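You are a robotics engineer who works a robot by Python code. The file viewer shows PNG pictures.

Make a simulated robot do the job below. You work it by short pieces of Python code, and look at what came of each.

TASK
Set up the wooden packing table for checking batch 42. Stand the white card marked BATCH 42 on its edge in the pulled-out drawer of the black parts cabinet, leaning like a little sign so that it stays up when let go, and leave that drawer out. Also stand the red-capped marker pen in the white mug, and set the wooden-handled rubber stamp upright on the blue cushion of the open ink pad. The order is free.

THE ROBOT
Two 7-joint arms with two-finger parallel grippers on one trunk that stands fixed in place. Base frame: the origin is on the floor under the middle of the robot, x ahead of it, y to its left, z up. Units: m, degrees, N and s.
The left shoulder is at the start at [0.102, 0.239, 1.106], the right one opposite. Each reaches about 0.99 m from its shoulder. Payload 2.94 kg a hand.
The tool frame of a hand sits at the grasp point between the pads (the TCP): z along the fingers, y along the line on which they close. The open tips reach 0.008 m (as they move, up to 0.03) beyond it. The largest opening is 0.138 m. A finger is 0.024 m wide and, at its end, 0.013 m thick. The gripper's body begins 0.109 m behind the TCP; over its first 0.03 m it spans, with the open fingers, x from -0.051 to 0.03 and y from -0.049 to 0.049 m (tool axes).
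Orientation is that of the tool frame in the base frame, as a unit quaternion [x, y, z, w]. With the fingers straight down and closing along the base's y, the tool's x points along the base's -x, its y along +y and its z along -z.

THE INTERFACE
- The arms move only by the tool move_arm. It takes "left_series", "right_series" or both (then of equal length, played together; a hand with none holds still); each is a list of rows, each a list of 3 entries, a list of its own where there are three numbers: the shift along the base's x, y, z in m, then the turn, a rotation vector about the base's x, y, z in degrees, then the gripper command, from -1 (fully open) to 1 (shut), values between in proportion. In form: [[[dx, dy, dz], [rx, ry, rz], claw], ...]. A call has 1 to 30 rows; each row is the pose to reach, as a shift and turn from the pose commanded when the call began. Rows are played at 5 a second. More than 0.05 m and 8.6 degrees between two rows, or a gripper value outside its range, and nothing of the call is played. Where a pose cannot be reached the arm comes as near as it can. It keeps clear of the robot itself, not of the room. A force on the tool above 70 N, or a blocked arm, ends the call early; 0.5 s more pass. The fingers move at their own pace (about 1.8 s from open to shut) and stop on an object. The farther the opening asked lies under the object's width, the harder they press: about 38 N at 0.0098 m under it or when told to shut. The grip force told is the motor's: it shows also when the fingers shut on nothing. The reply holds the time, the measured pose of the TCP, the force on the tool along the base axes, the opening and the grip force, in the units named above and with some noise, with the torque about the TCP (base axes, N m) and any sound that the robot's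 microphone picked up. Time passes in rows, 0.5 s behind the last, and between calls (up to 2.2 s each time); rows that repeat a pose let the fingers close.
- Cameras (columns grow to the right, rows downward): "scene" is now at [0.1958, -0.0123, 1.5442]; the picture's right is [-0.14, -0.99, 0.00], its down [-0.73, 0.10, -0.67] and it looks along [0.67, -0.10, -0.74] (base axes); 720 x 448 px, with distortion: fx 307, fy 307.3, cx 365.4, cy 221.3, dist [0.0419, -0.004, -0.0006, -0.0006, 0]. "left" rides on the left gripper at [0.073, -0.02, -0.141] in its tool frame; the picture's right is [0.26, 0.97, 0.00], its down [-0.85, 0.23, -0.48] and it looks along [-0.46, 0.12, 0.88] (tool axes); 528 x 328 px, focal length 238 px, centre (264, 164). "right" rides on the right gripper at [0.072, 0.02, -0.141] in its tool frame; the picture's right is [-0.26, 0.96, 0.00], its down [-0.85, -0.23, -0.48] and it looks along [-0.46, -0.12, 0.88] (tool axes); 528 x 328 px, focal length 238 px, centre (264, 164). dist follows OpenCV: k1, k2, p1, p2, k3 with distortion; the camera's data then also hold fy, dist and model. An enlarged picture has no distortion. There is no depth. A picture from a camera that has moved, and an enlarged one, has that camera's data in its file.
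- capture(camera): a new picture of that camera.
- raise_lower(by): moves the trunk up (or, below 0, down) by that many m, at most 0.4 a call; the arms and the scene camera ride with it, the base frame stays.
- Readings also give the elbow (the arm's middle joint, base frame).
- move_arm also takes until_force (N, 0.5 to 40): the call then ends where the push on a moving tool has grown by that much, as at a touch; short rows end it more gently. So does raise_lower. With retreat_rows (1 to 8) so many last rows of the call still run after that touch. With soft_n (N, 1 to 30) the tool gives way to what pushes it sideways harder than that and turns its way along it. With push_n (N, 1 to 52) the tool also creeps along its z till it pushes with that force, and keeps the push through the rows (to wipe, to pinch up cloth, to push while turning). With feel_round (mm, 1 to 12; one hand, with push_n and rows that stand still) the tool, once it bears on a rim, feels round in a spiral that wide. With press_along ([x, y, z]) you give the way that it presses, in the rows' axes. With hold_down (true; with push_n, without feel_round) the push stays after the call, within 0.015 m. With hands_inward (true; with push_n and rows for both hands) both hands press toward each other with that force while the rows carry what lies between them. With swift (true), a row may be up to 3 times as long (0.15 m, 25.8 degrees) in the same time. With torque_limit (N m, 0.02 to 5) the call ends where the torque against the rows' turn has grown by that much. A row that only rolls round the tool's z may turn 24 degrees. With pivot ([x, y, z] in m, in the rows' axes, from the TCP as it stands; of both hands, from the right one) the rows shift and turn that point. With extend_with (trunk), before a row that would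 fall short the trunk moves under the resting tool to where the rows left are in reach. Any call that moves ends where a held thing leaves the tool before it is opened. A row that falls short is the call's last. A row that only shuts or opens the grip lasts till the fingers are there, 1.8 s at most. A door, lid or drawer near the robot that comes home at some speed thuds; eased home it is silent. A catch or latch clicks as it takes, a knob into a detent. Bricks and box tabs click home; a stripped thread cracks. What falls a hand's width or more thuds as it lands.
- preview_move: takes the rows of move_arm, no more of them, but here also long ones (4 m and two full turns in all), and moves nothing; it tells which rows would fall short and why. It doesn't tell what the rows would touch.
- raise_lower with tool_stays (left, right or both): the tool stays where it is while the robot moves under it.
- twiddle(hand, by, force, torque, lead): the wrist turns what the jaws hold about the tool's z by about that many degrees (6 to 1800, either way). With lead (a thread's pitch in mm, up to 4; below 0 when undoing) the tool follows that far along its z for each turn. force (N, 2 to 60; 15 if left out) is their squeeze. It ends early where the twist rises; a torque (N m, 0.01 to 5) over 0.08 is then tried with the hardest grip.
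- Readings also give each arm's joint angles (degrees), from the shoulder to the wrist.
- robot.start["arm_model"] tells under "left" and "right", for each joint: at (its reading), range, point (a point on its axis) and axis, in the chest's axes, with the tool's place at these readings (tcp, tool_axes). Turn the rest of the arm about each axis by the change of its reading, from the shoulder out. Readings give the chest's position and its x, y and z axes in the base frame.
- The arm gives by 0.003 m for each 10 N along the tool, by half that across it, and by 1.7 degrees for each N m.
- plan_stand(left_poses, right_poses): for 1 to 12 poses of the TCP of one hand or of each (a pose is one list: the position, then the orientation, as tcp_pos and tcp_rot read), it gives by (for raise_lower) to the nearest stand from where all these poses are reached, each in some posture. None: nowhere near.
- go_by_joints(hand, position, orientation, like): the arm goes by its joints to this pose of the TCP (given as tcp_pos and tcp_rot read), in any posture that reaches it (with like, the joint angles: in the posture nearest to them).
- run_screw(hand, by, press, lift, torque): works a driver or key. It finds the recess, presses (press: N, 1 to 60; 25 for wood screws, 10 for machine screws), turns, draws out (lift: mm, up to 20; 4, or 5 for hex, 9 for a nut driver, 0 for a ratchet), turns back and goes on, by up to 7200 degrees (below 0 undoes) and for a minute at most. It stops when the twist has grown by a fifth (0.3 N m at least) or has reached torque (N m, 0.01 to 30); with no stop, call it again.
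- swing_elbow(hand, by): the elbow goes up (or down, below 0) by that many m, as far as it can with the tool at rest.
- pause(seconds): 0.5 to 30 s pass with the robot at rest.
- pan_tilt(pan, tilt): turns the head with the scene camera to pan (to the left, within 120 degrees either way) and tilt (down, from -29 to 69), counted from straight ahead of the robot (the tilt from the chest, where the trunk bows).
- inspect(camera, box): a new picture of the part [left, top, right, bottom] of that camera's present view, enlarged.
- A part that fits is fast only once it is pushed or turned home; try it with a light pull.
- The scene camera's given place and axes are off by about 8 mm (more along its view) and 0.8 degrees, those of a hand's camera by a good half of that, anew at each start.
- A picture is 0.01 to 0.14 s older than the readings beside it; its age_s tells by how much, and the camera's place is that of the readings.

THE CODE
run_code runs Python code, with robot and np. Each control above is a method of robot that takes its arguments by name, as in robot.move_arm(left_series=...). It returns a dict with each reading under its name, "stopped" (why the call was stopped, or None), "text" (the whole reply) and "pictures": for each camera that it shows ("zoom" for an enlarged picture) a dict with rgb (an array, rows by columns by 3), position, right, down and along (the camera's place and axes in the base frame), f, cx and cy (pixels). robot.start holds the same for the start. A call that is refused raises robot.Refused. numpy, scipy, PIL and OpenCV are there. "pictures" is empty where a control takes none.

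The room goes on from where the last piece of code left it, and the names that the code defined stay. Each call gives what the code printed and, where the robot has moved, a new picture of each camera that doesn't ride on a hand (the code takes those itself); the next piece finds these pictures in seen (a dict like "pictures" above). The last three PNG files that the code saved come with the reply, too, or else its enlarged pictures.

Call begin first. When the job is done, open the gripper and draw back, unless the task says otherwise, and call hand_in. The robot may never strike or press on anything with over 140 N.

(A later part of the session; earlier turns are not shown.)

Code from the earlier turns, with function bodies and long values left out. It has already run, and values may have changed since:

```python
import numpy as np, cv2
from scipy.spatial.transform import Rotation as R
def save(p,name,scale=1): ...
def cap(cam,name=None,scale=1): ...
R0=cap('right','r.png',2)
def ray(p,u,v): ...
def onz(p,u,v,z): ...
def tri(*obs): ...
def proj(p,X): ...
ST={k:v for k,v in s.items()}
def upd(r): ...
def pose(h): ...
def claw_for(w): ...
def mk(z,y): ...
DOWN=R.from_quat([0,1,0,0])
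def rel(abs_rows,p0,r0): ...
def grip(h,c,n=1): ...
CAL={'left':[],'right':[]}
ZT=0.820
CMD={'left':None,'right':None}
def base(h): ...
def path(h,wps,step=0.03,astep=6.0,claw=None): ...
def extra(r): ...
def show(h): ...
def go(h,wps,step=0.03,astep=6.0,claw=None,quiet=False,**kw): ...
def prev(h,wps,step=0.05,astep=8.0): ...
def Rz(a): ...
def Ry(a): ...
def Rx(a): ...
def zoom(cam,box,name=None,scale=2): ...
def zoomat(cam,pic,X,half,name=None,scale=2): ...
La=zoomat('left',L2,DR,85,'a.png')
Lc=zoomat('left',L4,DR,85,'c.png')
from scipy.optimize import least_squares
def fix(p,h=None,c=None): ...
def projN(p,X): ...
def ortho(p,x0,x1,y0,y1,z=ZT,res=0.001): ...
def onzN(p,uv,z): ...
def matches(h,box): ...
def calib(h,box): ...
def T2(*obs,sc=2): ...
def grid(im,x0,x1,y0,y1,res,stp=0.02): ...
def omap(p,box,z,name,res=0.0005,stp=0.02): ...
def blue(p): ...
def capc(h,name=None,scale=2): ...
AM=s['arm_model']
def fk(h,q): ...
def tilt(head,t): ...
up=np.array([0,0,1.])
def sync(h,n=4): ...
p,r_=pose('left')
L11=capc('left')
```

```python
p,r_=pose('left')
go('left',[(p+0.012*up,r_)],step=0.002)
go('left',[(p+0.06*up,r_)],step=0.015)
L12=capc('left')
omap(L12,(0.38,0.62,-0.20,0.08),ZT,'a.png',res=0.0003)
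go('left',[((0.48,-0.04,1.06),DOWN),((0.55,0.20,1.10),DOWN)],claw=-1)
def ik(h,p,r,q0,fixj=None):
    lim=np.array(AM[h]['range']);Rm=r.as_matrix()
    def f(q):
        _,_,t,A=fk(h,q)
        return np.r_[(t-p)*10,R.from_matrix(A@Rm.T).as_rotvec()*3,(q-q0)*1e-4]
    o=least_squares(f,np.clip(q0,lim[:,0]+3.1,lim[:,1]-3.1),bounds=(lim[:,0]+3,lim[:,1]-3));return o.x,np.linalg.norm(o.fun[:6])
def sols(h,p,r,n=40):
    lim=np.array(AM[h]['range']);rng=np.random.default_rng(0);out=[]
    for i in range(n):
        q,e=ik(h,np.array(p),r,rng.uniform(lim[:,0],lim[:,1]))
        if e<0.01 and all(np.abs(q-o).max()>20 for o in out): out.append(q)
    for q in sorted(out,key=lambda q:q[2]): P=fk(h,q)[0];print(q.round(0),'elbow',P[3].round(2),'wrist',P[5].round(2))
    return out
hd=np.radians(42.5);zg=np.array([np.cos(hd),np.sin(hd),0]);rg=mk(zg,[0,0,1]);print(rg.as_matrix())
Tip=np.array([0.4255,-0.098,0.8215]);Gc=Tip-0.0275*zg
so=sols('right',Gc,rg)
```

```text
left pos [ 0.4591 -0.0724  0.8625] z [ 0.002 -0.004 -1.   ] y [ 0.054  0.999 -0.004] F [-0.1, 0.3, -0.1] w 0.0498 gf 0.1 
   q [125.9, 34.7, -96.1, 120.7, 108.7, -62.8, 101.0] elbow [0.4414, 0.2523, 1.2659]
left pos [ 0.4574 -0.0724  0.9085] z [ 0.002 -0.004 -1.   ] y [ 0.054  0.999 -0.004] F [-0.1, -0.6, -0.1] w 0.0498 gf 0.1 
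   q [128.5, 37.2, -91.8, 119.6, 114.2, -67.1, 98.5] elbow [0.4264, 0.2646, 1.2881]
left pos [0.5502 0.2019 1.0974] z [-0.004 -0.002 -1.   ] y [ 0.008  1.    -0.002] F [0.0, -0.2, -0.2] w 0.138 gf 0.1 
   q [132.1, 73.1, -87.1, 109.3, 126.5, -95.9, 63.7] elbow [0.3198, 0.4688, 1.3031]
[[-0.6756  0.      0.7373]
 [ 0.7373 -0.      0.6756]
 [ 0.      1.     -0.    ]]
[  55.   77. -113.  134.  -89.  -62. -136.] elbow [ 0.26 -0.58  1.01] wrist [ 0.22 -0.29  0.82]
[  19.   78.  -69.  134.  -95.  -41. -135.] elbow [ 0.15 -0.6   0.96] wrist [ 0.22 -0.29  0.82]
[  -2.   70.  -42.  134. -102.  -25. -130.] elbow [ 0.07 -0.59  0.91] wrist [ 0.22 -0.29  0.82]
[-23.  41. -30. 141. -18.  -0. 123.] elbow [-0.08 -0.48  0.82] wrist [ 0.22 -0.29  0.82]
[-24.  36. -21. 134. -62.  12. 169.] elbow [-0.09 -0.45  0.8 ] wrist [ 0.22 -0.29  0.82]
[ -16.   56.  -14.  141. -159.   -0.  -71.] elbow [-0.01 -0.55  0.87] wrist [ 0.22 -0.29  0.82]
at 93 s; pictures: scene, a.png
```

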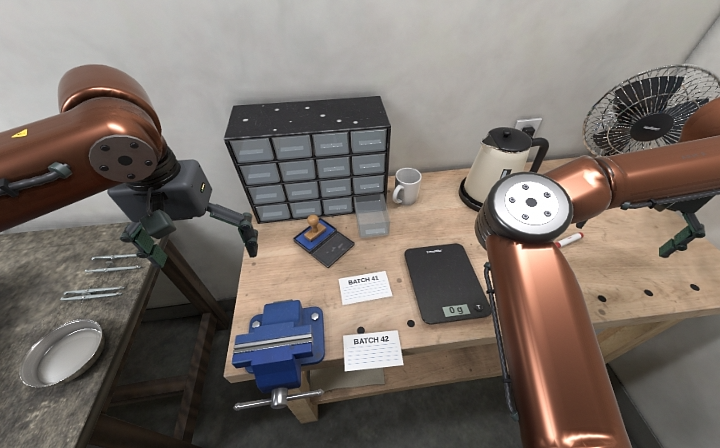

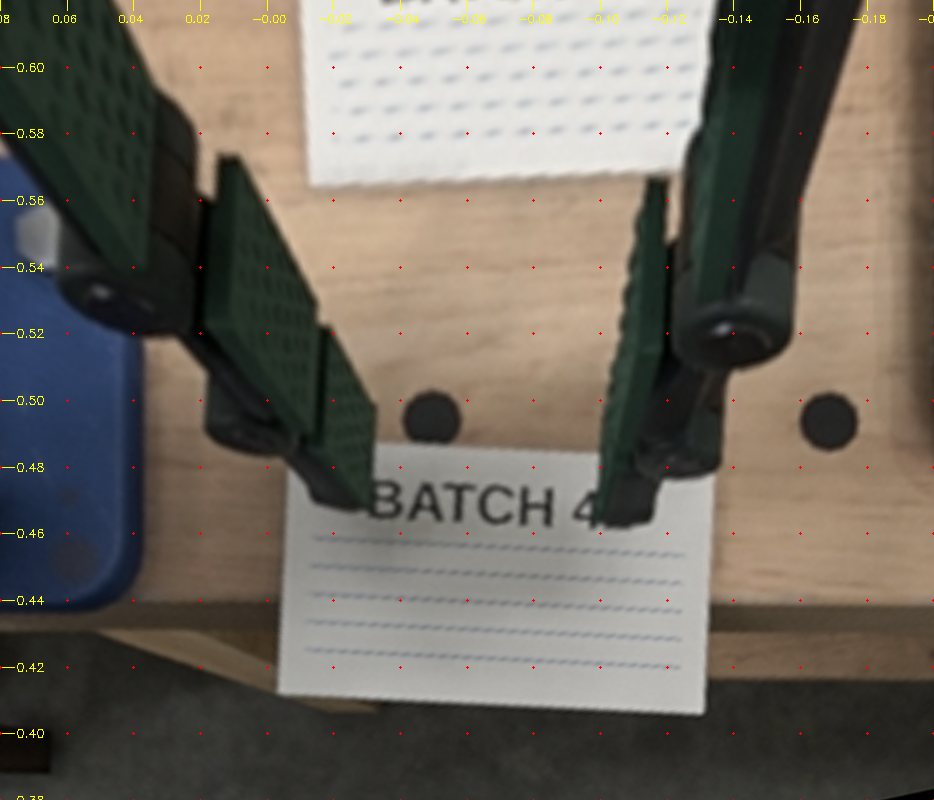

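```python
print('wall floor line',onz(R0,215/2,0,0),onz(R0,360/2,275/2,0))
print('table right corner',onz(fix(CAL['right'][0]),4/2,180/2,ZT),onz(fix(CAL['right'][0]),310/2,590/2,ZT))
S1=seen['scene']
print('fan hub ray',[onz(S1,652,130,z) for z in(1.05,1.1,1.15)])
print('fan left rim',[onz(S1,584,140,z) for z in(1.05,1.1,1.15)])
print('kettle knob',[onz(S1,505,134,z) for z in(1.03,1.06)],'spout',onz(S1,482,143,1.02))
print('mug',[onz(S1,407,177,z) for z in(0.91,0.92)])
th=np.radians(12)
uF=np.array([np.sin(th),0,np.cos(th)]);nF=np.array([-np.cos(th),0,np.sin(th)])
rF=mk(np.array([0,1,0])-uF,nF);print(rF.as_matrix())
print('place');sols('right',[0.828,-0.168,0.94],rF)
t_=np.array([0.276,-0.96,0])
for sg in(1,-1):
    print('marker',sg);sols('right',[0.65,-0.61,0.84],mk(t_-up,sg*np.cross(up,t_)),25)
    h_=np.array([np.cos(.5),np.sin(.5),0])
    print('mug',sg);sols('right',[0.90,-0.26,0.98],mk(h_-up,-sg*np.cross(up,h_)),25)
```

```text
wall floor line [-0.1817 -1.1687  0.    ] [ 0.5107 -1.1353 -0.    ]
table right corner [ 0.4444 -1.0423  0.82  ] [ 1.0288 -1.0638  0.82  ]
fan hub ray [array([ 0.864 , -0.9119,  1.05  ]), array([ 0.7956, -0.8187,  1.1   ]), array([ 0.7273, -0.7256,  1.15  ])]
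fan left rim [array([ 0.8492, -0.7053,  1.05  ]), array([ 0.7824, -0.6335,  1.1   ]), array([ 0.7155, -0.5617,  1.15  ])]
kettle knob [array([ 0.9408, -0.5321,  1.03  ]), array([ 0.8968, -0.501 ,  1.06  ])] spout [ 0.9212 -0.4571  1.02  ]
mug [array([ 0.9321, -0.2487,  0.91  ]), array([ 0.9205, -0.2449,  0.92  ])]
[[-0.147  -0.9781 -0.147 ]
 [-0.7071  0.      0.7071]
 [-0.6917  0.2079 -0.6917]]
place
marker 1
[ 121.   77. -144.  106.   62.  -67.  134.] elbow [ 0.32 -0.52  1.23] wrist [ 0.6  -0.44  1.02]
[ 104.   82. -110.   86. -117.   76.  -74.] elbow [ 0.31 -0.54  1.18] wrist [ 0.6  -0.44  1.02]
[  62.   80.  -49.   88. -135.   93.  -86.] elbow [ 0.28 -0.57  1.07] wrist [ 0.6  -0.44  1.02]
[  51.   76.  -46.  103.   39. -100.  109.] elbow [ 0.27 -0.58  1.02] wrist [ 0.6  -0.44  1.02]
[  41.   62.   -7.   91. -161.  107. -106.] elbow [ 0.28 -0.55  0.94] wrist [ 0.6  -0.44  1.02]
[  44.   22.   16.   89.  -29. -103.   50.] elbow [ 0.34 -0.36  0.8 ] wrist [ 0.6  -0.44  1.02]
[  41.   29.   27.  100.  156.  108. -143.] elbow [ 0.32 -0.41  0.81] wrist [ 0.6  -0.44  1.02]
[-57. 144.  34.  98.  69. -63. 131.] elbow [ 0.31 -0.49  1.23] wrist [ 0.6  -0.44  1.02]
[  57.    3.   55.  105.  128.   87. -169.] elbow [ 0.38 -0.24  0.82] wrist [ 0.6  -0.44  1.02]
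[ 79.  -6.  78.  85. -77. -63.  21.] elbow [ 0.44 -0.14  0.93] wrist [ 0.6  -0.44  1.02]
[ 97.  -6. 104.  85. -93. -45.  19.] elbow [ 0.46 -0.12  1.02] wrist [ 0.6  -0.44  1.02]
[ 111.    1.  129.   85. -116.  -28.   26.] elbow [ 0.47 -0.13  1.11] wrist [ 0.6  -0.44  1.02]
[121.   7. 141. 107. 102.  14. 154.] elbow [ 0.46 -0.15  1.18] wrist [ 0.6  -0.44  1.02]
mug 1
[ 124.   56. -144.   65.    3.   27.  -53.] elbow [ 0.4  -0.41  1.25] wrist [ 0.74 -0.35  1.16]
[ 113.   61. -119.   59.  -30.   34.  -34.] elbow [ 0.41 -0.44  1.21] wrist [ 0.74 -0.35  1.16]
[ 97.  61. -84.  54. -62.  46. -22.] elbow [ 0.41 -0.46  1.14] wrist [ 0.74 -0.35  1.16]
[ 81.  53. -39.  52. -97.  64. -19.] elbow [ 0.42 -0.44  1.06] wrist [ 0.74 -0.35  1.16]
[  73.   38.   -1.   54. -129.   80.  -25.] elbow [ 0.44 -0.39  0.99] wrist [ 0.74 -0.35  1.16]
[ 75.  18.  16.  69.  24. -94. 159.] elbow [ 0.46 -0.27  0.96] wrist [ 0.74 -0.35  1.16]
[  75.   21.   32.   60. -161.   92.  -39.] elbow [ 0.46 -0.3   0.96] wrist [ 0.74 -0.35  1.16]
[ 89.   3.  72.  69. 161.  95. -63.] elbow [ 0.47 -0.18  1.  ] wrist [ 0.74 -0.35  1.16]
[102.  -1.  96.  73. 141.  89. -77.] elbow [ 0.47 -0.14  1.07] wrist [ 0.74 -0.35  1.16]
[116.   4. 110.  54. -58. -76. 114.] elbow [ 0.46 -0.14  1.16] wrist [ 0.74 -0.35  1.16]
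[128.  11. 144.  76. 106.  63. -95.] elbow [ 0.45 -0.15  1.23] wrist [ 0.74 -0.35  1.16]
marker -1
[ 124.   73. -144.   84. -104.   62.  112.] elbow [ 0.34 -0.49  1.25] wrist [ 0.6  -0.44  1.02]
[  39.   54.  -16.   97.   14. -110.  -94.] elbow [ 0.28 -0.52  0.89] wrist [ 0.6  -0.44  1.02]
[  41.   62.   -7.   91. -161.  107.   74.] elbow [ 0.28 -0.55  0.94] wrist [ 0.6  -0.44  1.02]
[-57. 144.  34.  98.  69. -63. -49.] elbow [ 0.31 -0.49  1.23] wrist [ 0.6  -0.44  1.02]
[ -61.  144.   44.   76. -102.   64.  106.] elbow [ 0.32 -0.49  1.22] wrist [ 0.6  -0.44  1.02]
[ 56.   4.  53. 105. 129.  89.  12.] elbow [ 0.38 -0.24  0.82] wrist [ 0.6  -0.44  1.02]
[  80.   -6.   79.   85.  -77.  -63. -159.] elbow [ 0.44 -0.14  0.93] wrist [ 0.6  -0.44  1.02]
[ 81.  -8.  87. 107. 114.  62.  -4.] elbow [ 0.43 -0.13  0.93] wrist [ 0.6  -0.44  1.02]
[  99.   -5.  108.   85.  -96.  -43. -161.] elbow [ 0.46 -0.12  1.03] wrist [ 0.6  -0.44  1.02]
[123.  10. 144. 107. 104.  10. -29.] elbow [ 0.46 -0.16  1.2 ] wrist [ 0.6  -0.44  1.02]
[ 119.    7.  144.   88. -142.  -17. -137.] elbow [ 0.46 -0.15  1.17] wrist [ 0.6  -0.44  1.02]
mug -1
[ 124.   56. -144.   65.    3.   27.  127.] elbow [ 0.4  -0.41  1.25] wrist [ 0.74 -0.35  1.16]
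[ 106.   62. -104.   56.  -45.   39.  153.] elbow [ 0.41 -0.45  1.18] wrist [ 0.74 -0.35  1.16]
[ 79.  55. -44.  77.  75. -63.   7.] elbow [ 0.42 -0.46  1.05] wrist [ 0.74 -0.35  1.16]
[ 72.  41. -18.  74.  56. -79.  -1.] elbow [ 0.43 -0.4   0.98] wrist [ 0.74 -0.35  1.16]
[ 72.  26.   3.  72.  38. -90. -12.] elbow [ 0.45 -0.33  0.95] wrist [ 0.74 -0.35  1.16]
[  73.   32.   12.   56. -141.   85.  151.] elbow [ 0.45 -0.36  0.97] wrist [ 0.74 -0.35  1.16]
[  75.   21.   32.   60. -161.   92.  141.] elbow [ 0.46 -0.3   0.96] wrist [ 0.74 -0.35  1.16]
[103.   0.  80.  58. -34. -87. -56.] elbow [ 0.47 -0.14  1.09] wrist [ 0.74 -0.35  1.16]
[103.  -1.  98.  73. 139.  88. 102.] elbow [ 0.47 -0.13  1.07] wrist [ 0.74 -0.35  1.16]
[127.  14. 144.  52. -88. -60. -70.] elbow [ 0.45 -0.17  1.24] wrist [ 0.74 -0.35  1.16]
[128.  11. 144.  76. 106.  63.  85.] elbow [ 0.45 -0.15  1.23] wrist [ 0.74 -0.35  1.16]
at 93 s; pictures: none, as the robot has not moved
```

```python
def P7(p,r): return list(map(float,p))+list(map(float,r.as_quat()))
def place_pose(th,yaw,alpha=45,xb=0.806):
    th=np.radians(th);a=np.radians(alpha)
    u=Rz(yaw).apply([np.sin(th),0,np.cos(th)]);n=Rz(yaw).apply([-np.cos(th),0,np.sin(th)]);w=Rz(yaw).apply([0,1,0])
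    z=w*np.cos(a)-u*np.sin(a)
    tip=np.array([xb,-0.1275,0.83])+u*0.093-w*0.02
    return tip-0.0255*z,mk(z,n)
for th,yaw in[(12,0),(8,0),(5,0),(5,-5),(5,-10),(0,0),(0,-10)]:
    p,r=place_pose(th,yaw);W=p-0.257*r.as_matrix()[:,2]
    o=robot.plan_stand(right_poses=[P7(p,r)])
    print(th,yaw,p,W,np.linalg.norm(W-[0.107,-0.239,1.094]).round(3),o['text'])
print(robot.plan_stand(right_poses=[P7(Gc,rg)])['text'])
print(robot.plan_stand(right_poses=[P7(Gc,rg),P7(*place_pose(10,0))])['text'])
print(ST['chest position'],ST['trunk travel left (down, up)'])
```

```text
12 0 [ 0.8291 -0.1655  0.9386] [ 0.8669 -0.3473  1.1164] 0.768 by: None
8 0 [ 0.8215 -0.1655  0.94  ] [ 0.8467 -0.3473  1.1199] 0.748 by: None
5 0 [ 0.8157 -0.1655  0.9406] [ 0.8315 -0.3473  1.1216] 0.733 by: -0.2
5 -5 [ 0.8123 -0.1662  0.9406] [ 0.8123 -0.3486  1.1216] 0.714 by: -0.2
5 -10 [ 0.8089 -0.1666  0.9406] [ 0.793  -0.3483  1.1216] 0.695 by: -0.2
0 0 [ 0.806  -0.1655  0.941 ] [ 0.806  -0.3473  1.1228] 0.708 by: -0.2
0 -10 [ 0.7994 -0.165   0.941 ] [ 0.7678 -0.3439  1.1228] 0.67 by: -0.2
by: 0.0
by: None
[0.0637, 0.0006, 1.0694] [-0.24, 0.494]
at 93 s; pictures: scene
```

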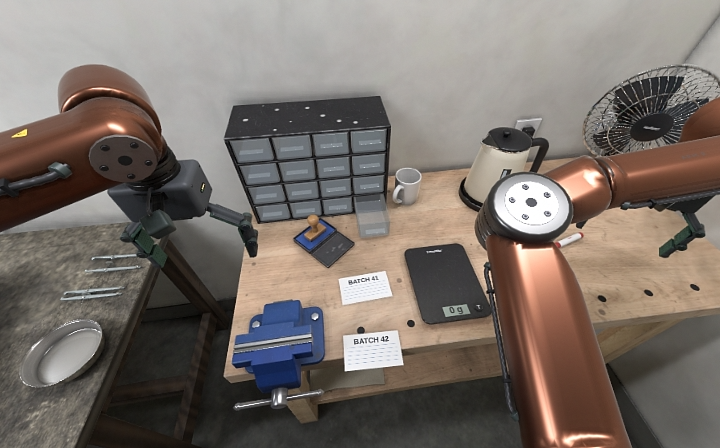

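```python
q0=np.array([100,60,-90,50,-60,80,-20.])
for alpha in(45,55,35):
  for th,yaw in[(10,0),(8,-5),(5,0),(5,-5),(5,-10),(0,0),(0,-5),(0,-10)]:
    p,r=place_pose(th,yaw,alpha)
    best=min([ik('right',p,r,q0+np.array([0,0,0,0,0,0,d])) for d in(0,-90,90)],key=lambda a:round(a[1],3))
    print(alpha,th,yaw,best[0].round(0),round(best[1],4),fk('right',best[0])[0][3].round(2))
q=np.array([90,0,0,2,0,0,0.]);P=fk('right',q)[0];print(np.linalg.norm(P[5]-P[1]),np.linalg.norm(P[3]-P[1]),np.linalg.norm(P[5]-P[3]))
for q4 in(10,20,30,40,50):
    q[3]=q4;P=fk('right',q)[0];print(q4,np.linalg.norm(P[5]-P[1]))
```

```text
45 10 0 [ 101.   35. -144.   14.   24.   96.   85.] 0.2149 [ 0.48 -0.32  1.09]
45 8 -5 [ 100.   37. -138.   15.   18.   93.   87.] 0.0011 [ 0.47 -0.33  1.09]
45 5 0 [ 101.   36. -144.   14.   24.   95.   81.] 0.0237 [ 0.47 -0.32  1.09]
45 5 -5 [ 95.  43. -87.  24. -30.  87.  94.] 0.0 [ 0.46 -0.36  1.09]
45 5 -10 [ 96.  51. -93.  39. -25.  77. 100.] 0.0 [ 0.45 -0.4   1.11]
45 0 0 [ 95.  46. -89.  30. -29.  85.  88.] 0.0 [ 0.46 -0.38  1.1 ]
45 0 -5 [ 96.  52. -93.  42. -26.  75.  93.] 0.0 [ 0.44 -0.41  1.12]
45 0 -10 [ 98.  56. -97.  51. -24.  67.  98.] 0.0 [ 0.43 -0.43  1.13]
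55 10 0 [ 104.   34. -144.   12.   14.   96.   87.] 0.2478 [ 0.48 -0.31  1.11]
55 8 -5 [ 104.   34. -144.   12.   14.   94.   90.] 0.0432 [ 0.48 -0.31  1.11]
55 5 0 [ 104.   34. -144.   12.   14.   95.   85.] 0.0363 [ 0.48 -0.31  1.11]
55 5 -5 [ 99.  39. -88.  19. -39.  91.  96.] 0.0 [ 0.47 -0.33  1.11]
55 5 -10 [100.  46. -94.  33. -35.  82. 104.] 0.0 [ 0.46 -0.37  1.13]
55 0 0 [100.  45. -92.  30. -36.  85.  93.] 0.0 [ 0.46 -0.36  1.12]
55 0 -5 [101.  50. -96.  40. -34.  78.  99.] 0.0 [ 0.45 -0.39  1.14]
55 0 -10 [103.  53. -99.  48. -33.  71. 104.] 0.0 [ 0.44 -0.41  1.15]
35 10 0 [  97.   37. -144.   15.   33.   95.   82.] 0.189 [ 0.47 -0.34  1.07]
35 8 -5 [ 92.  37. -97.  10. -11.  94.  89.] 0.0006 [ 0.47 -0.33  1.06]
35 5 0 [  98.   37. -144.   16.   33.   95.   78.] 0.0224 [ 0.47 -0.34  1.07]
35 5 -5 [ 90.  46. -85.  27. -22.  85.  91.] 0.0 [ 0.46 -0.38  1.07]
35 5 -10 [ 91.  53. -91.  43. -17.  73.  94.] 0.0 [ 0.44 -0.43  1.09]
35 0 0 [ 90.  46. -84.  28. -23.  86.  84.] 0.0 [ 0.46 -0.38  1.07]
35 0 -5 [ 91.  53. -90.  43. -18.  74.  88.] 0.0 [ 0.44 -0.43  1.09]
35 0 -10 [ 92.  58. -94.  53. -15.  64.  91.] 0.0 [ 0.42 -0.45  1.11]
0.7240078675452051 0.3758095376648257 0.3531379612093432
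10 0.7257894600398237
20 0.7230932286944606
30 0.714948509235433
40 0.7014192092264098
50 0.6826116509879827
at 93 s; pictures: none, as the robot has not moved
```

```python
prev('left',[((0.45,0.40,1.22),DOWN)])
sync('right')
prev('right',[((0.42,-0.58,1.17),DOWN)])
so=sols('right',[0.52,-0.45,1.25],rg,50)
print(ik('right',Gc,rg,np.array([45,77,-100,134,91,55,44.])))
```

```text
6 rows: every row is in reach
5 rows: every row is in reach
[ 167.  141. -129.  102.  -35.   53. -142.] elbow [ 0.06 -0.6   1.03] wrist [ 0.33 -0.62  1.25]
[ 135.  135. -114.  108.   -9.   45. -162.] elbow [ 0.01 -0.6   1.11] wrist [ 0.33 -0.62  1.25]
[ 155.  139. -107.  116.  143.  -49.   57.] elbow [ 0.03 -0.6   1.06] wrist [ 0.33 -0.62  1.25]
[132. 135. -93. 113. 161. -44.  44.] elbow [ 0.   -0.6   1.12] wrist [ 0.33 -0.62  1.25]
[ 85. 136. -84. 115.  28.  46. 169.] elbow [-0.02 -0.57  1.22] wrist [ 0.33 -0.62  1.25]
[ 52. 143. -65. 117.  52.  57. 152.] elbow [-0.   -0.51  1.31] wrist [ 0.33 -0.62  1.25]
[  71.  137.  -58.  104. -152.  -50.    7.] elbow [-0.01 -0.55  1.27] wrist [ 0.33 -0.62  1.25]
[  44.  144.  -49.   99. -131.  -61.   -8.] elbow [ 0.02 -0.5   1.34] wrist [ 0.33 -0.62  1.25]
[   9.   72.   47.   98.  -51.   62. -126.] elbow [ 0.12 -0.61  0.97] wrist [ 0.33 -0.62  1.25]
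[  32.   60.   50.   97.  -71.   82. -115.] elbow [ 0.23 -0.57  0.92] wrist [ 0.33 -0.62  1.25]
[ 31.  59.  57. 118. 107. -81.  86.] elbow [ 0.22 -0.57  0.91] wrist [ 0.33 -0.62  1.25]
[  58.   43.   62.  120.   93. -112.   91.] elbow [ 0.37 -0.47  0.93] wrist [ 0.33 -0.62  1.25]
[  59.   44.   62.   97.  -95.  112. -111.] elbow [ 0.37 -0.48  0.94] wrist [ 0.33 -0.62  1.25]
[ -7.  77.  65. 115. 131. -53.  70.] elbow [ 0.07 -0.62  1.01] wrist [ 0.33 -0.62  1.25]
[-33.  84.  78. 111. 150. -44.  54.] elbow [ 0.01 -0.62  1.09] wrist [ 0.33 -0.62  1.25]
[ 166.   46.  119.   97.  -85. -112.  -29.] elbow [ 0.24 -0.34  1.43] wrist [ 0.33 -0.62  1.25]
(array([  79.1931,   59.1517, -144.    ,  141.    ,   92.3134,   89.3628,
         34.9039]), np.float64(0.6219308224017575))
at 93 s; pictures: scene
```

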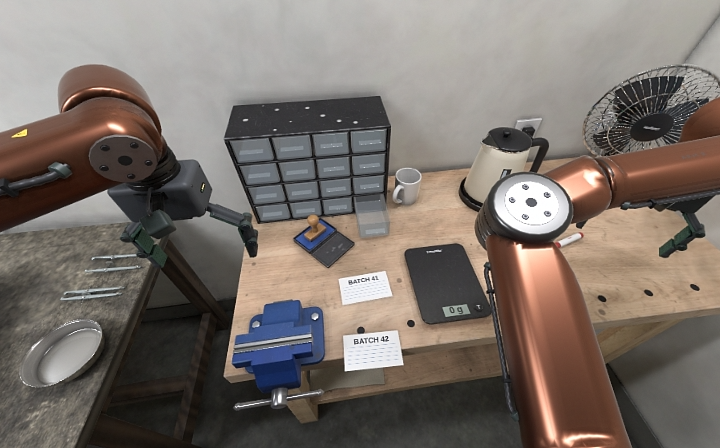

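```python
go('left',[((0.48,0.40,1.22),DOWN)])
go('right',[((0.45,-0.56,1.17),DOWN)])
CH=[]
def trunk(by,**kw):
    r=upd(robot.raise_lower(by=by,**kw));extra(r);CMD['left']=CMD['right']=None
    CH.append((ST['trunk travel left (down, up)'],ST['chest position'],ST['chest axes']))
    print('trunk',CH[-1][:2],'pitch',np.degrees(np.arcsin(-ST['chest axes'][0][2])).round(1),'shoulder',fk('right',ST['right_joint angles'])[0][1]);show('left');show('right')
trunk(-0.08);trunk(-0.08)
```

```text
left pos [0.4789 0.3982 1.2187] z [-0.004 -0.002 -1.   ] y [ 0.008  1.    -0.002] F [0.4, 0.1, 0.7] w 0.138 gf 0.2 
   q [157.8, 91.0, -106.4, 99.4, 130.3, -115.4, 41.9] elbow [0.1934, 0.533, 1.3101]
right pos [ 0.45   -0.5597  1.1705] z [-0.002  0.006 -1.   ] y [0.    1.    0.006] F [-1.1, 0.4, -0.4] w 0.138 gf 0.0 
   q [139.7, 22.8, 89.6, 94.1, 48.9, 101.1, 85.3] elbow [0.3863, -0.2204, 1.3437]
  >> the left hand was carried 0.021 m aside
trunk ([-0.16, 0.574], [0.0947, -0.0004, 0.9889]) pitch 15.2 shoulder [ 0.1388 -0.2386  1.0124]
left pos [0.4999 0.3994 1.1221] z [-0.036  0.004 -0.999] y [0.004 1.    0.004] F [0.5, 0.0, 0.2] w 0.138 gf 0.0 
   q [170.2, 92.3, -115.8, 101.7, 131.2, -115.0, 42.2] elbow [0.2156, 0.5392, 1.2229]
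right pos [ 0.4516 -0.5592  1.0915] z [ 0.006 -0.004 -1.   ] y [ 0.002  1.    -0.004] F [-0.1, -0.2, -0.2] w 0.138 gf 0.0 
   q [129.6, 24.4, 71.4, 99.8, 57.0, 115.0, 69.4] elbow [0.4752, -0.2388, 1.188]
  >> the left hand was carried 0.046 m aside
trunk ([-0.08, 0.654], [0.1296, 0.0001, 0.9096]) pitch 21.2 shoulder [ 0.1751 -0.2376  0.9303]
left pos [0.5458 0.3999 0.9999] z [-0.14   0.002 -0.99 ] y [0.006 1.    0.002] F [0.1, 0.6, 0.9] w 0.138 gf 0.1 
   q [170.0, 92.5, -115.2, 101.7, 131.3, -115.2, 42.4] elbow [0.2765, 0.5399, 1.1296]
right pos [ 0.4491 -0.5591  1.0108] z [-0.002  0.    -1.   ] y [ 0.002  1.    -0.   ] F [-1.1, 0.3, 0.8] w 0.138 gf 0.1 
   q [135.4, 26.9, 66.8, 103.5, 53.7, 115.0, 62.8] elbow [0.5064, -0.2458, 1.1041]
at 101 s; pictures: scene
```

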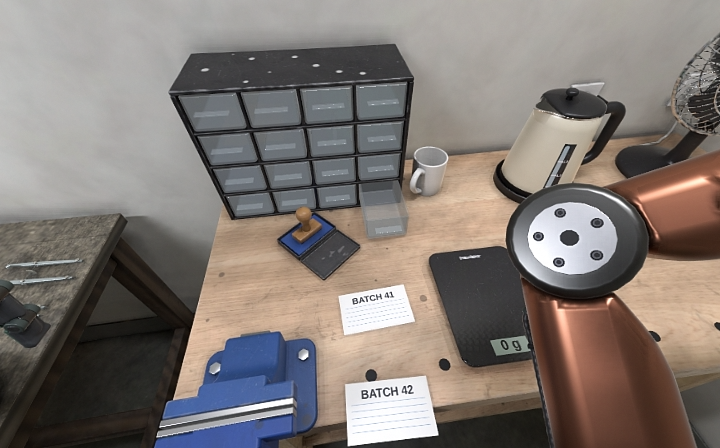

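```python
print('handle2 outer',T2((La,590,603),(Lc,560,625)))
CHlow=(ST['chest position'],ST['chest axes'])
S2=seen['scene']
Z2=zoom('scene',[335,140,465,245],'a.png',1.5)
Z3=zoom('scene',[390,60,690,246],'b.png',1.5)
trunk(0.16);trunk(0.12)
```

```text
handle2 outer (array([ 0.8543, -0.0994,  0.9374]), [0.001, 0.001])
trunk ([-0.24, 0.494], [0.0636, 0.0006, 1.0673]) pitch 10.1 shoulder [ 0.1063 -0.238   1.093 ]
left pos [0.5474 0.399  1.1575] z [-0.144  0.    -0.99 ] y [ 0.006  1.    -0.   ] F [0.1, 0.0, 0.3] w 0.138 gf 0.0 
   q [136.7, 83.3, -96.0, 89.8, 126.5, -115.0, 37.5] elbow [0.2666, 0.5147, 1.2916]
right pos [ 0.4511 -0.5596  1.1697] z [ 0.004 -0.    -1.   ] y [0.002 1.    0.   ] F [-0.8, 0.3, -0.3] w 0.138 gf 0.0 
   q [124.7, 23.0, 75.0, 95.7, 59.5, 115.0, 75.1] elbow [0.442, -0.2372, 1.2655]
trunk ([-0.36, 0.374], [0.0305, 0.0006, 1.1881]) pitch 4.6 shoulder [ 0.0715 -0.2385  1.2161]
left pos [0.5481 0.3986 1.2771] z [-0.144  0.    -0.99 ] y [ 0.006  1.    -0.   ] F [-0.1, 0.8, 0.8] w 0.138 gf 0.1 
   q [126.1, 77.0, -92.6, 82.0, 124.1, -115.1, 34.0] elbow [0.2624, 0.4949, 1.4158]
right pos [ 0.451  -0.5604  1.2906] z [ 0.004 -0.    -1.   ] y [0.002 1.    0.   ] F [-0.3, -0.2, 0.0] w 0.138 gf 0.1 
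   q [119.3, 21.8, 78.6, 90.4, 62.4, 115.1, 81.4] elbow [0.405, -0.2439, 1.3861]
at 106 s; pictures: scene, a.png, b.png
```

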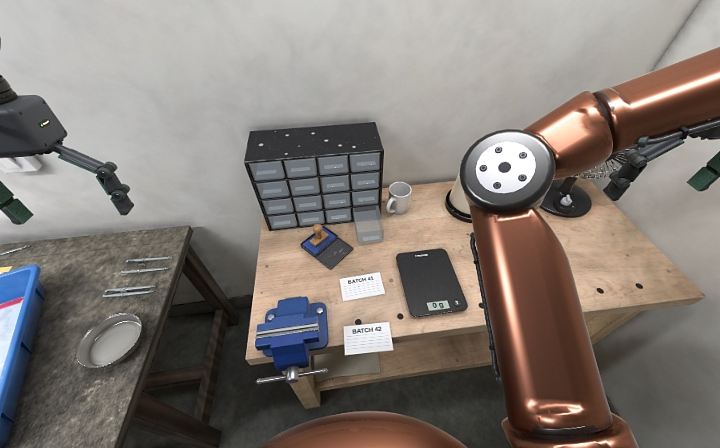

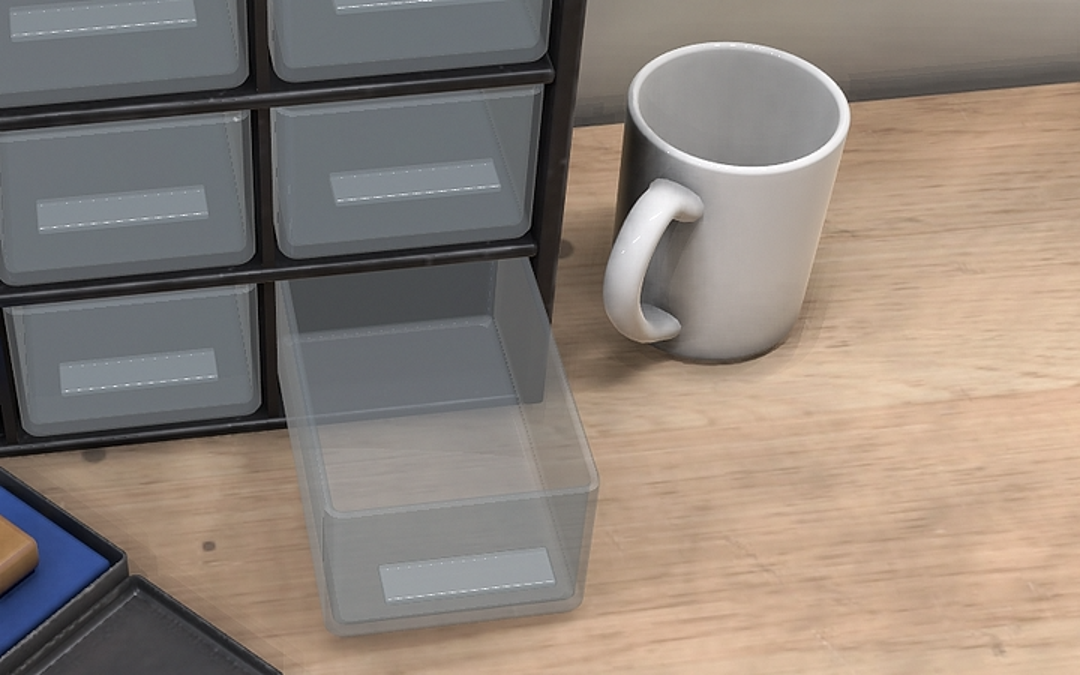

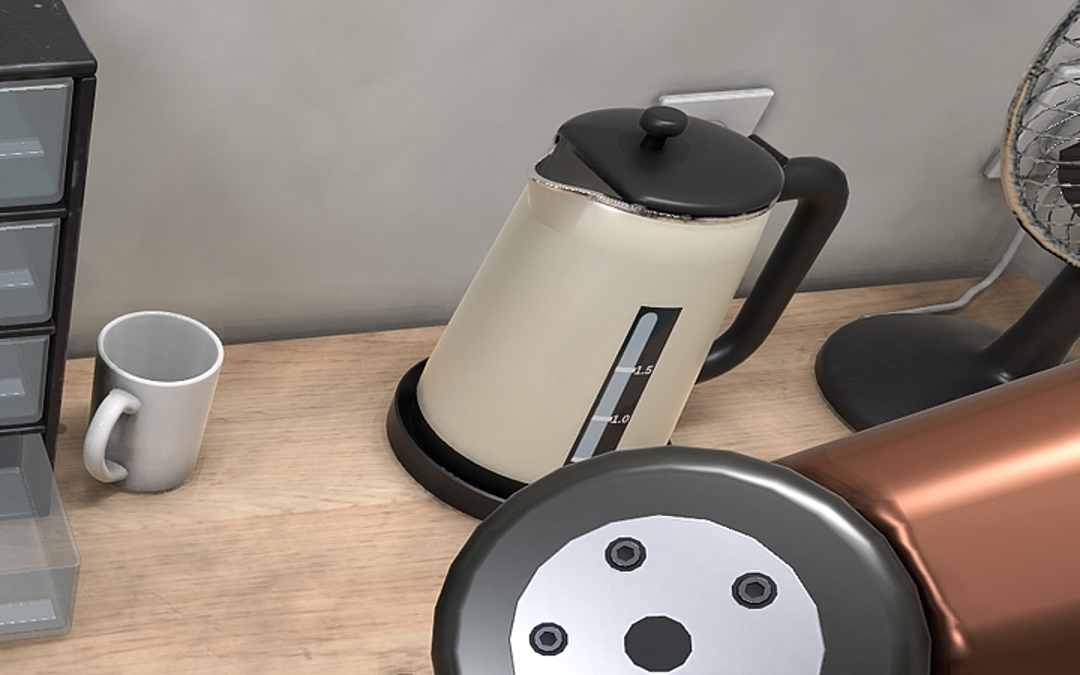

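```python
so=sols('right',Gc,rg,40)
print()
PW=np.array([0.40,-0.30,1.05])
so=sols('right',PW,rg,40)
```

```text
[  72.   47. -144.  133.  105.   94.   36.] elbow [ 0.38 -0.44  1.1 ] wrist [ 0.22 -0.29  0.82]
[  41.   65. -105.  112.  -96.  -60. -125.] elbow [ 0.23 -0.55  1.05] wrist [ 0.22 -0.29  0.82]
[ 25.  68. -86. 134.  94.  48.  30.] elbow [ 0.16 -0.57  1.03] wrist [ 0.22 -0.29  0.82]
[  7.  64. -64. 134.  91.  34.  29.] elbow [ 0.08 -0.57  1.  ] wrist [ 0.22 -0.29  0.82]
[   9.   63.  -62.  113. -115.  -35. -116.] elbow [ 0.1  -0.57  0.99] wrist [ 0.22 -0.29  0.82]
[-21.  37. -36. 123.   4.  10.  98.] elbow [-0.09 -0.46  0.9 ] wrist [ 0.22 -0.29  0.82]
[-23.  33. -32. 118. -21.  15. 122.] elbow [-0.1  -0.43  0.89] wrist [ 0.22 -0.29  0.82]
[ -11.   52.  -30.  119. -161.  -14.  -76.] elbow [-0.01 -0.53  0.95] wrist [ 0.22 -0.29  0.82]
[-16.  47. -23. 126. 161.  -9. -41.] elbow [-0.04 -0.51  0.93] wrist [ 0.22 -0.29  0.82]
[-25.  25. -23. 114. -47.  23. 145.] elbow [-0.12 -0.39  0.88] wrist [ 0.22 -0.29  0.82]
[-24.  33. -19. 133.  98. -14.  12.] elbow [-0.1  -0.44  0.9 ] wrist [ 0.22 -0.29  0.82]
[-28.   6.  -6. 111. -74.  44. 164.] elbow [-0.13 -0.28  0.86] wrist [ 0.22 -0.29  0.82]
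[-30.   4.  -3. 133.  85. -46.  13.] elbow [-0.14 -0.26  0.86] wrist [ 0.22 -0.29  0.82]
[-27. -20.  11. 132.  78. -72.   9.] elbow [-0.1  -0.12  0.86] wrist [ 0.22 -0.29  0.82]

[  84.  122. -124.  131. -127.  -45.  -72.] elbow [ 0.01 -0.6   1.31] wrist [ 0.21 -0.47  1.05]
[  24.  119.  -69.  131. -114.  -55.  -80.] elbow [ 0.06 -0.59  1.34] wrist [ 0.21 -0.47  1.05]
[-46.  67.  11. 141.  13.  19. 129.] elbow [-0.12 -0.58  1.12] wrist [ 0.21 -0.47  1.05]
[-38.  54.  13. 134. -28.  26. 169.] elbow [-0.13 -0.54  1.03] wrist [ 0.21 -0.47  1.05]
[ -28.   37.   23.  130.  -57.   43. -162.] elbow [-0.12 -0.47  0.94] wrist [ 0.21 -0.47  1.05]
[ -17.   19.   34.  129.  -73.   64. -149.] elbow [-0.06 -0.39  0.86] wrist [ 0.21 -0.47  1.05]
[ -60.   86.   36.  130. -141.  -30.  -54.] elbow [-0.05 -0.61  1.23] wrist [ 0.21 -0.47  1.05]
[  -0.    2.   51.  129.  -84.   89. -143.] elbow [ 0.04 -0.29  0.81] wrist [ 0.21 -0.47  1.05]
[  18.   -8.   70.  129.  -92.  112. -142.] elbow [ 0.15 -0.22  0.82] wrist [ 0.21 -0.47  1.05]
[ 163.   98.  144.  126. -113.  -62.  -85.] elbow [ 0.11 -0.58  1.36] wrist [ 0.21 -0.47  1.05]
at 106 s; pictures: none, as the robot has not moved
```

```python
qg=np.array([25,68,-86,134,94,48,30.]);qp=np.array([96,51,-93,39,-25,77,100.])
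for a in (0,0.15,0.3,0.45,0.6,0.8):
    q=qg+(qp-qg)*a;P,Ax,t,A=fk('right',q);print(a,q.round(0),'tcp',t.round(3),'z',A[:,2].round(2),'y',A[:,1].round(2),'elbow',P[3].round(2),'wrist',P[5].round(2))
qs=np.array(ST['right_joint angles'])
for qe in (qg+(qp-qg)*0.45,qg+(qp-qg)*0.6):
  print('line')
  for a in np.linspace(0,1,7):
    q=qs+(qe-qs)*a;P,Ax,t,A=fk('right',q);print(q.round(0),'tcp',t.round(2),'elbow',P[3].round(2),'wrist',P[5].round(2))
```

```text
0 [ 25.  68. -86. 134.  94.  48.  30.] tcp [ 0.407 -0.121  0.817] z [ 0.74  0.67 -0.01] y [0.   0.01 1.  ] elbow [ 0.16 -0.58  1.03] wrist [ 0.22 -0.29  0.82]
0.15 [ 36.  65. -87. 120.  76.  52.  40.] tcp [ 0.505 -0.131  0.865] z [0.65 0.73 0.22] y [-0.36  0.04  0.93] elbow [ 0.21 -0.56  1.04] wrist [ 0.34 -0.32  0.81]
0.3 [ 46.  63. -88. 106.  58.  57.  51.] tcp [ 0.571 -0.125  0.927] z [0.44 0.83 0.34] y [-0.65  0.03  0.76] elbow [ 0.26 -0.54  1.06] wrist [ 0.46 -0.34  0.84]
0.45 [ 57.  60. -89.  91.  40.  61.  62.] tcp [ 0.613 -0.11   0.982] z [0.19 0.93 0.3 ] y [-0.84 -0.01  0.55] elbow [ 0.31 -0.52  1.09] wrist [ 0.56 -0.35  0.9 ]
0.6 [ 68.  58. -90.  77.  23.  65.  72.] tcp [ 0.647 -0.099  1.021] z [-0.01  1.    0.09] y [-0.93 -0.04  0.35] elbow [ 0.35 -0.49  1.13] wrist [ 0.65 -0.35  1.  ]
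0.8 [ 82.  54. -92.  58.  -1.  71.  86.] tcp [ 0.707 -0.112  1.063] z [-0.07  0.94 -0.33] y [-0.99 -0.01  0.17] elbow [ 0.39 -0.45  1.19] wrist [ 0.72 -0.35  1.15]
line
[119.  22.  79.  90.  62. 115.  81.] tcp [ 0.45 -0.56  1.29] elbow [ 0.41 -0.24  1.39] wrist [ 0.45 -0.56  1.55]
[109.  28.  51.  91.  59. 106.  78.] tcp [ 0.32 -0.64  1.41] elbow [ 0.42 -0.29  1.34] wrist [ 0.41 -0.52  1.62]
[99. 35. 23. 91. 55. 97. 75.] tcp [ 0.25 -0.58  1.56] elbow [ 0.43 -0.34  1.3 ] wrist [ 0.44 -0.42  1.64]
[88. 41. -5. 91. 51. 88. 71.] tcp [ 0.31 -0.42  1.66] elbow [ 0.42 -0.38  1.24] wrist [ 0.53 -0.31  1.58]
[ 78.  48. -33.  91.  48.  79.  68.] tcp [ 0.46 -0.22  1.6 ] elbow [ 0.4  -0.42  1.18] wrist [ 0.63 -0.25  1.4 ]
[ 67.  54. -61.  91.  44.  70.  65.] tcp [ 0.61 -0.1   1.35] elbow [ 0.36 -0.47  1.13] wrist [ 0.66 -0.26  1.15]
[ 57.  60. -89.  91.  40.  61.  62.] tcp [ 0.61 -0.11  0.98] elbow [ 0.31 -0.52  1.09] wrist [ 0.56 -0.35  0.9 ]
line
[119.  22.  79.  90.  62. 115.  81.] tcp [ 0.45 -0.56  1.29] elbow [ 0.41 -0.24  1.39] wrist [ 0.45 -0.56  1.55]
[111.  28.  50.  88.  56. 107.  80.] tcp [ 0.32 -0.63  1.42] elbow [ 0.42 -0.28  1.35] wrist [ 0.41 -0.52  1.63]
[102.  34.  22.  86.  49.  99.  78.] tcp [ 0.25 -0.57  1.58] elbow [ 0.42 -0.32  1.32] wrist [ 0.44 -0.42  1.66]
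[93. 40. -6. 84. 42. 90. 77.] tcp [ 0.29 -0.39  1.67] elbow [ 0.42 -0.36  1.27] wrist [ 0.53 -0.31  1.61]
[ 85.  46. -34.  81.  36.  82.  75.] tcp [ 0.44 -0.19  1.62] elbow [ 0.41 -0.4   1.22] wrist [ 0.63 -0.25  1.46]
[ 76.  52. -62.  79.  29.  74.  74.] tcp [ 0.6  -0.07  1.38] elbow [ 0.39 -0.44  1.17] wrist [ 0.69 -0.26  1.24]
[ 68.  58. -90.  77.  23.  65.  72.] tcp [ 0.65 -0.1   1.02] elbow [ 0.35 -0.49  1.13] wrist [ 0.65 -0.35  1.  ]
at 106 s; pictures: none, as the robot has not moved
```

```python
def gj(h,q):
    P,Ax,t,A=fk(h,q)
    r=upd(robot.go_by_joints(hand=h,position=t.tolist(),orientation=R.from_matrix(A).as_quat().tolist(),like=[float(v) for v in q]));extra(r);CMD[h]=None;show(h);return r
qe=qg+(qp-qg)*0.45
for a in (0.3,0.6,0.9):
    q=qs+(qe-qs)*a;print('want',q.round(0));r=gj('right',q)
    if r['stopped'] or np.abs(np.array(ST['right_joint angles'])-q).max()>30: break
```

```text
want [101.  33.  28.  91.  56.  99.  75.]
right pos [ 0.2591 -0.607   1.5315] z [-0.636 -0.637 -0.435] y [ 0.142  0.458 -0.878] F [0.0, -0.9, -0.1] w 0.138 gf 0.2 
   q [147.1, 12.7, 91.6, 79.9, -9.4, 77.0, 127.6] elbow [0.288, -0.1453, 1.5104]
at 109 s; pictures: scene
```

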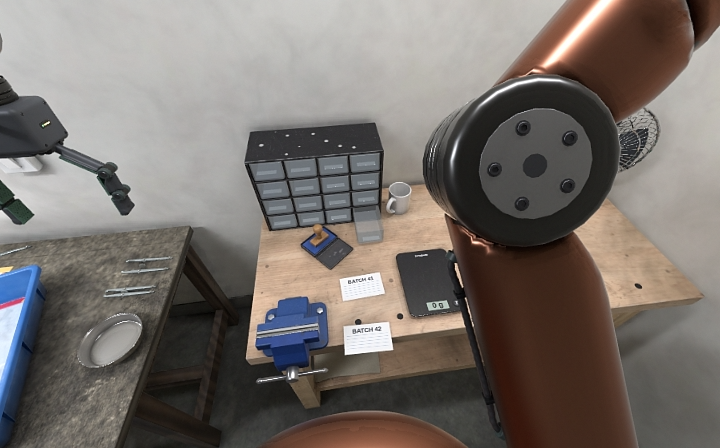

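```python
r=upd(robot.swing_elbow(hand='right',by=-0.2));extra(r);show('right')
r=upd(robot.swing_elbow(hand='right',by=-0.1));extra(r);show('right')
```

```text
right pos [ 0.259  -0.6065  1.532 ] z [-0.636 -0.637 -0.435] y [ 0.142  0.458 -0.878] F [-0.5, 0.3, 0.5] w 0.138 gf 0.0 
   q [102.3, 30.8, 31.0, 90.5, 53.3, 96.4, 77.2] elbow [0.4272, -0.3061, 1.312]
  >> right hand out of reach, approached as far as the arm can: row 1
right pos [ 0.2604 -0.6073  1.531 ] z [-0.636 -0.637 -0.435] y [ 0.142  0.458 -0.878] F [-0.3, -0.7, 0.4] w 0.138 gf 0.0 
   q [96.6, 40.0, 21.2, 91.2, 62.5, 106.4, 70.9] elbow [0.4175, -0.3708, 1.2952]
at 113 s; pictures: scene
```

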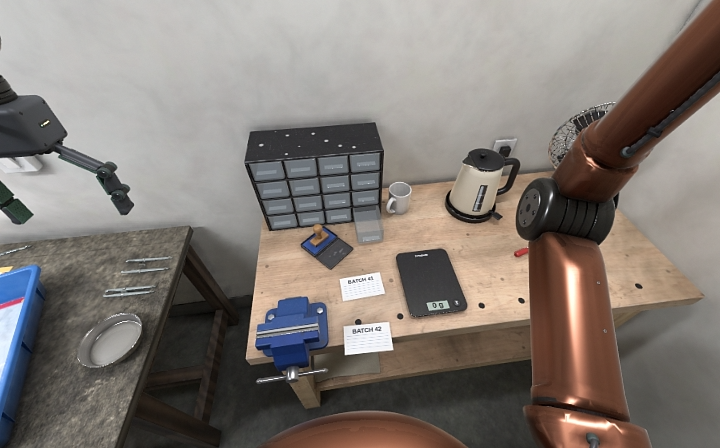

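```python
def jpath(h,qa,qb,n=12):
    out=[]
    for a in np.linspace(0,1,n+1)[1:]:
        P,Ax,t,A=fk(h,qa+(qb-qa)*a);out.append((t,R.from_matrix(A)))
    return out
sync('right')
qa=np.array(ST['right_joint angles']);qb=np.array([80,50,-35,91,48,79,68.])
w=jpath('right',qa,qb,6);print([x[0].round(2) for x in w]);prev('right',w)
go('right',w,step=0.04,astep=7)
```

```text
[array([ 0.26, -0.56,  1.58]), array([ 0.27, -0.5 ,  1.63]), array([ 0.3 , -0.44,  1.65]), array([ 0.34, -0.36,  1.66]), array([ 0.39, -0.29,  1.65]), array([ 0.45, -0.22,  1.61])]
12 rows: every row is in reach
right pos [ 0.4459 -0.2182  1.6164] z [-0.659  0.151  0.737] y [-0.73  -0.362 -0.579] F [0.1, -0.1, -0.2] w 0.138 gf 0.1 
   q [76.1, 37.9, -19.4, 88.3, 32.4, 70.5, 79.2] elbow [0.4187, -0.3794, 1.1588]
at 117 s; pictures: scene
```

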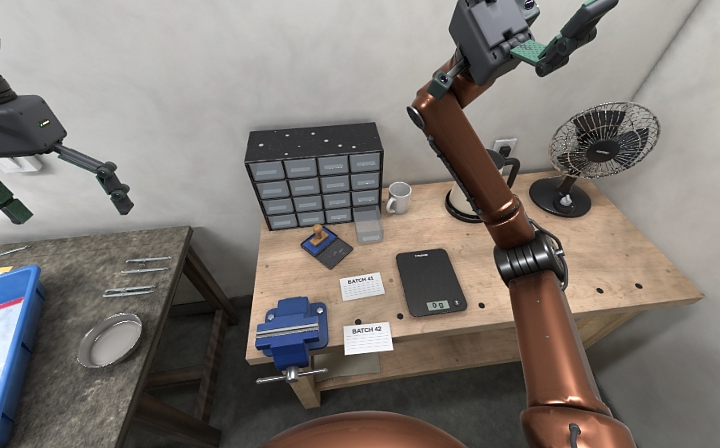

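```python
r=upd(robot.swing_elbow(hand='right',by=0.03));extra(r);show('right')
qa=np.array(ST['right_joint angles']);qb=np.array([65,60,-72,100,55,62,55.])
w=jpath('right',qa,qb,6);print([x[0].round(2) for x in w]);print(fk('right',qb)[0].round(2));prev('right',w)
if qa[2]<-15: go('right',w,step=0.04,astep=7)
```

```text
right pos [ 0.4463 -0.2185  1.6162] z [-0.657  0.152  0.738] y [-0.733 -0.359 -0.578] F [-0.5, 0.3, 0.2] w 0.138 gf 0.0 
   q [78.8, 47.1, -30.6, 90.4, 44.4, 76.2, 70.8] elbow [0.4034, -0.4196, 1.1902]
[array([ 0.49, -0.18,  1.58]), array([ 0.52, -0.15,  1.53]), array([ 0.56, -0.13,  1.48]), array([ 0.59, -0.11,  1.41]), array([ 0.62, -0.1 ,  1.33]), array([ 0.63, -0.09,  1.25])]
[[ 0.05 -0.17  1.19]
 [ 0.07 -0.24  1.2 ]
 [ 0.14 -0.33  1.18]
 [ 0.34 -0.5   1.13]
 [ 0.42 -0.43  1.1 ]
 [ 0.61 -0.28  1.08]
 [ 0.62 -0.24  1.11]]
12 rows: every row is in reach
right pos [ 0.6345 -0.0932  1.2516] z [0.087 0.727 0.681] y [-0.947 -0.153  0.283] F [0.0, -0.3, 0.5] w 0.138 gf 0.0 
   q [51.8, 52.2, -52.1, 96.9, 37.6, 53.1, 67.0] elbow [0.3208, -0.4844, 1.059]
at 122 s; pictures: scene
```

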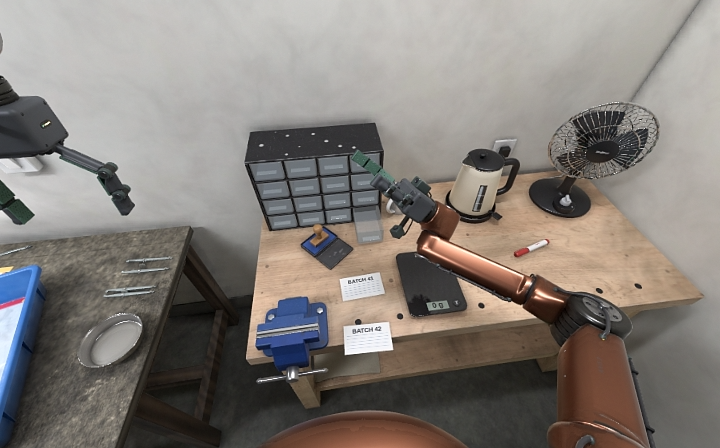

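```python
trunk(0.06)
BOX={'table':([0.438,-1.05,0.77],[1.04,0.25,0.82]),'cab':([0.853,-0.183,0.82],[1.03,0.22,1.125]),'drawer':([0.743,-0.173,0.82],[0.87,-0.083,0.887]),
 'scale':([0.48,-0.37,0.82],[0.705,-0.2,0.84]),'mug':([0.845,-0.295,0.82],[0.965,-0.205,0.92]),'kettle':([0.81,-0.61,0.82],[0.99,-0.43,0.87]),'kettle2':([0.83,-0.66,0.82],[0.97,-0.44,1.07]),
 'vise':([0.30,0.035,0.8],[0.57,0.24,0.95]),'fan':([0.72,-1.05,0.82],[1.0,-0.68,1.27]),'stamp':([0.75,0.0,0.82],[0.84,0.09,0.915])}
def links(h,q):
    P,Ax,t,A=fk(h,q)
    a,b=Ax[4],Ax[5];d=P[5]-P[4];s_=np.linalg.lstsq(np.c_[a,-b],d,rcond=None)[0];hub=P[4]+a*s_[0]
    z=A[:,2];camy=0.02 if h=='right' else -0.02
    L={'upper':(P[1],P[3],0.065),'fore':(P[3],P[4],0.055),'fore2':(P[4],hub,0.045),'hub':(hub,P[5],0.05),'wrist':(P[5],t-0.15*z,0.05),'body':(t-0.15*z-0.01*A[:,0],t-0.14*z-0.01*A[:,0],0.055),'cam':(t+A@[0.073,camy,-0.141],t+A@[0.05,camy,-0.15],0.025),'fing':(t-0.08*z,t-0.04*z,0.025)}
    return L,hub
def clear(h,q,top=3):
    L,hub=links(h,q);out=[]
    for n,(a,b,r) in L.items():
        X=a+np.linspace(0,1,12)[:,None]*(b-a)
        for bn,(lo,hi) in BOX.items():
            d=np.linalg.norm(np.maximum(np.maximum(np.array(lo)-X,X-np.array(hi)),0),axis=1).min()-r;out.append((round(float(d),3),n,bn))
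    return sorted(out)[:top]
def sim(h,wps,q=None,every=3):
    q=np.array(ST[h+'_joint angles']) if q is None else q
    ab=path(h,wps,0.04,8)
    for i,(p,r,c) in enumerate(ab):
        q,e=ik(h,p,r,q)
        if i%every==0 or i==len(ab)-1: print(p.round(3),q.round(0),round(e,3),clear(h,q,2))
    return q
sync('right')
Pre=Gc-0.05*zg
W=[((0.56,-0.13,1.02),rg),((0.46,-0.14,0.93),rg),(Pre+0.06*up,rg),(Pre,rg)]
sim('right',W+[(Gc,rg)],every=2);prev('right',W+[(Gc,rg)])
```

```text
trunk ([-0.42, 0.314], [0.0175, -0.0002, 1.2486]) pitch 2.7 shoulder [ 0.0533 -0.2469  1.2537]
left pos [0.5486 0.3995 1.338 ] z [-0.144  0.    -0.99 ] y [ 0.006  1.    -0.   ] F [-0.4, -0.4, 0.2] w 0.138 gf 0.1 
   q [123.1, 74.7, -92.1, 79.1, 123.3, -114.9, 32.6] elbow [0.259, 0.4892, 1.4763]
right pos [ 0.6331 -0.0915  1.3094] z [0.088 0.728 0.68 ] y [-0.947 -0.15   0.284] F [-0.2, 0.0, -0.4] w 0.138 gf 0.0 
   q [47.1, 45.6, -44.4, 92.2, 26.6, 51.0, 75.7] elbow [0.3119, -0.4604, 1.0851]
[ 0.626 -0.095  1.28 ] [ 41.  47. -43.  99.  29.  44.  76.] 0.0 [(0.184, 'fore2', 'scale'), (0.188, 'hub', 'scale')]
[ 0.611 -0.103  1.223] [ 31.  48. -39. 110.  34.  31.  76.] 0.0 [(0.162, 'hub', 'scale'), (0.165, 'fore2', 'scale')]
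[ 0.597 -0.111  1.165] [ 20.  47. -34. 118.  37.  18.  77.] 0.0 [(0.157, 'hub', 'scale'), (0.161, 'wrist', 'scale')]
[ 0.582 -0.118  1.107] [ 11.  44. -29. 124.  39.   3.  79.] 0.0 [(0.154, 'hub', 'scale'), (0.154, 'wrist', 'scale')]
[ 0.567 -0.126  1.049] [  4.  39. -25. 128.  38. -11.  85.] 0.0 [(0.14, 'body', 'scale'), (0.145, 'wrist', 'scale')]
[ 0.535 -0.132  0.998] [ -3.  39. -25. 130.  36. -14.  87.] 0.0 [(0.108, 'body', 'scale'), (0.117, 'wrist', 'scale')]
[ 0.485 -0.138  0.952] [-10.  41. -29. 130.  35.  -5.  82.] 0.0 [(0.086, 'body', 'table'), (0.09, 'body', 'scale')]
[ 0.429 -0.143  0.914] [-18.  44. -33. 130.  34.   4.  79.] 0.0 [(0.076, 'fing', 'table'), (0.086, 'body', 'table')]
[ 0.368 -0.15   0.882] [-25.  48. -38. 129.  31.  14.  76.] 0.0 [(0.092, 'fing', 'table'), (0.122, 'body', 'table')]
[ 0.368 -0.15   0.822] [-20.  47. -44. 118.  30.  22.  76.] 0.0 [(0.074, 'fing', 'table'), (0.111, 'body', 'table')]
[ 0.405 -0.117  0.822] [-16.  41. -43. 116.  31.  16.  75.] 0.0 [(0.037, 'fing', 'table'), (0.074, 'body', 'table')]
19 rows: every row is in reach
at 123 s; pictures: scene
```

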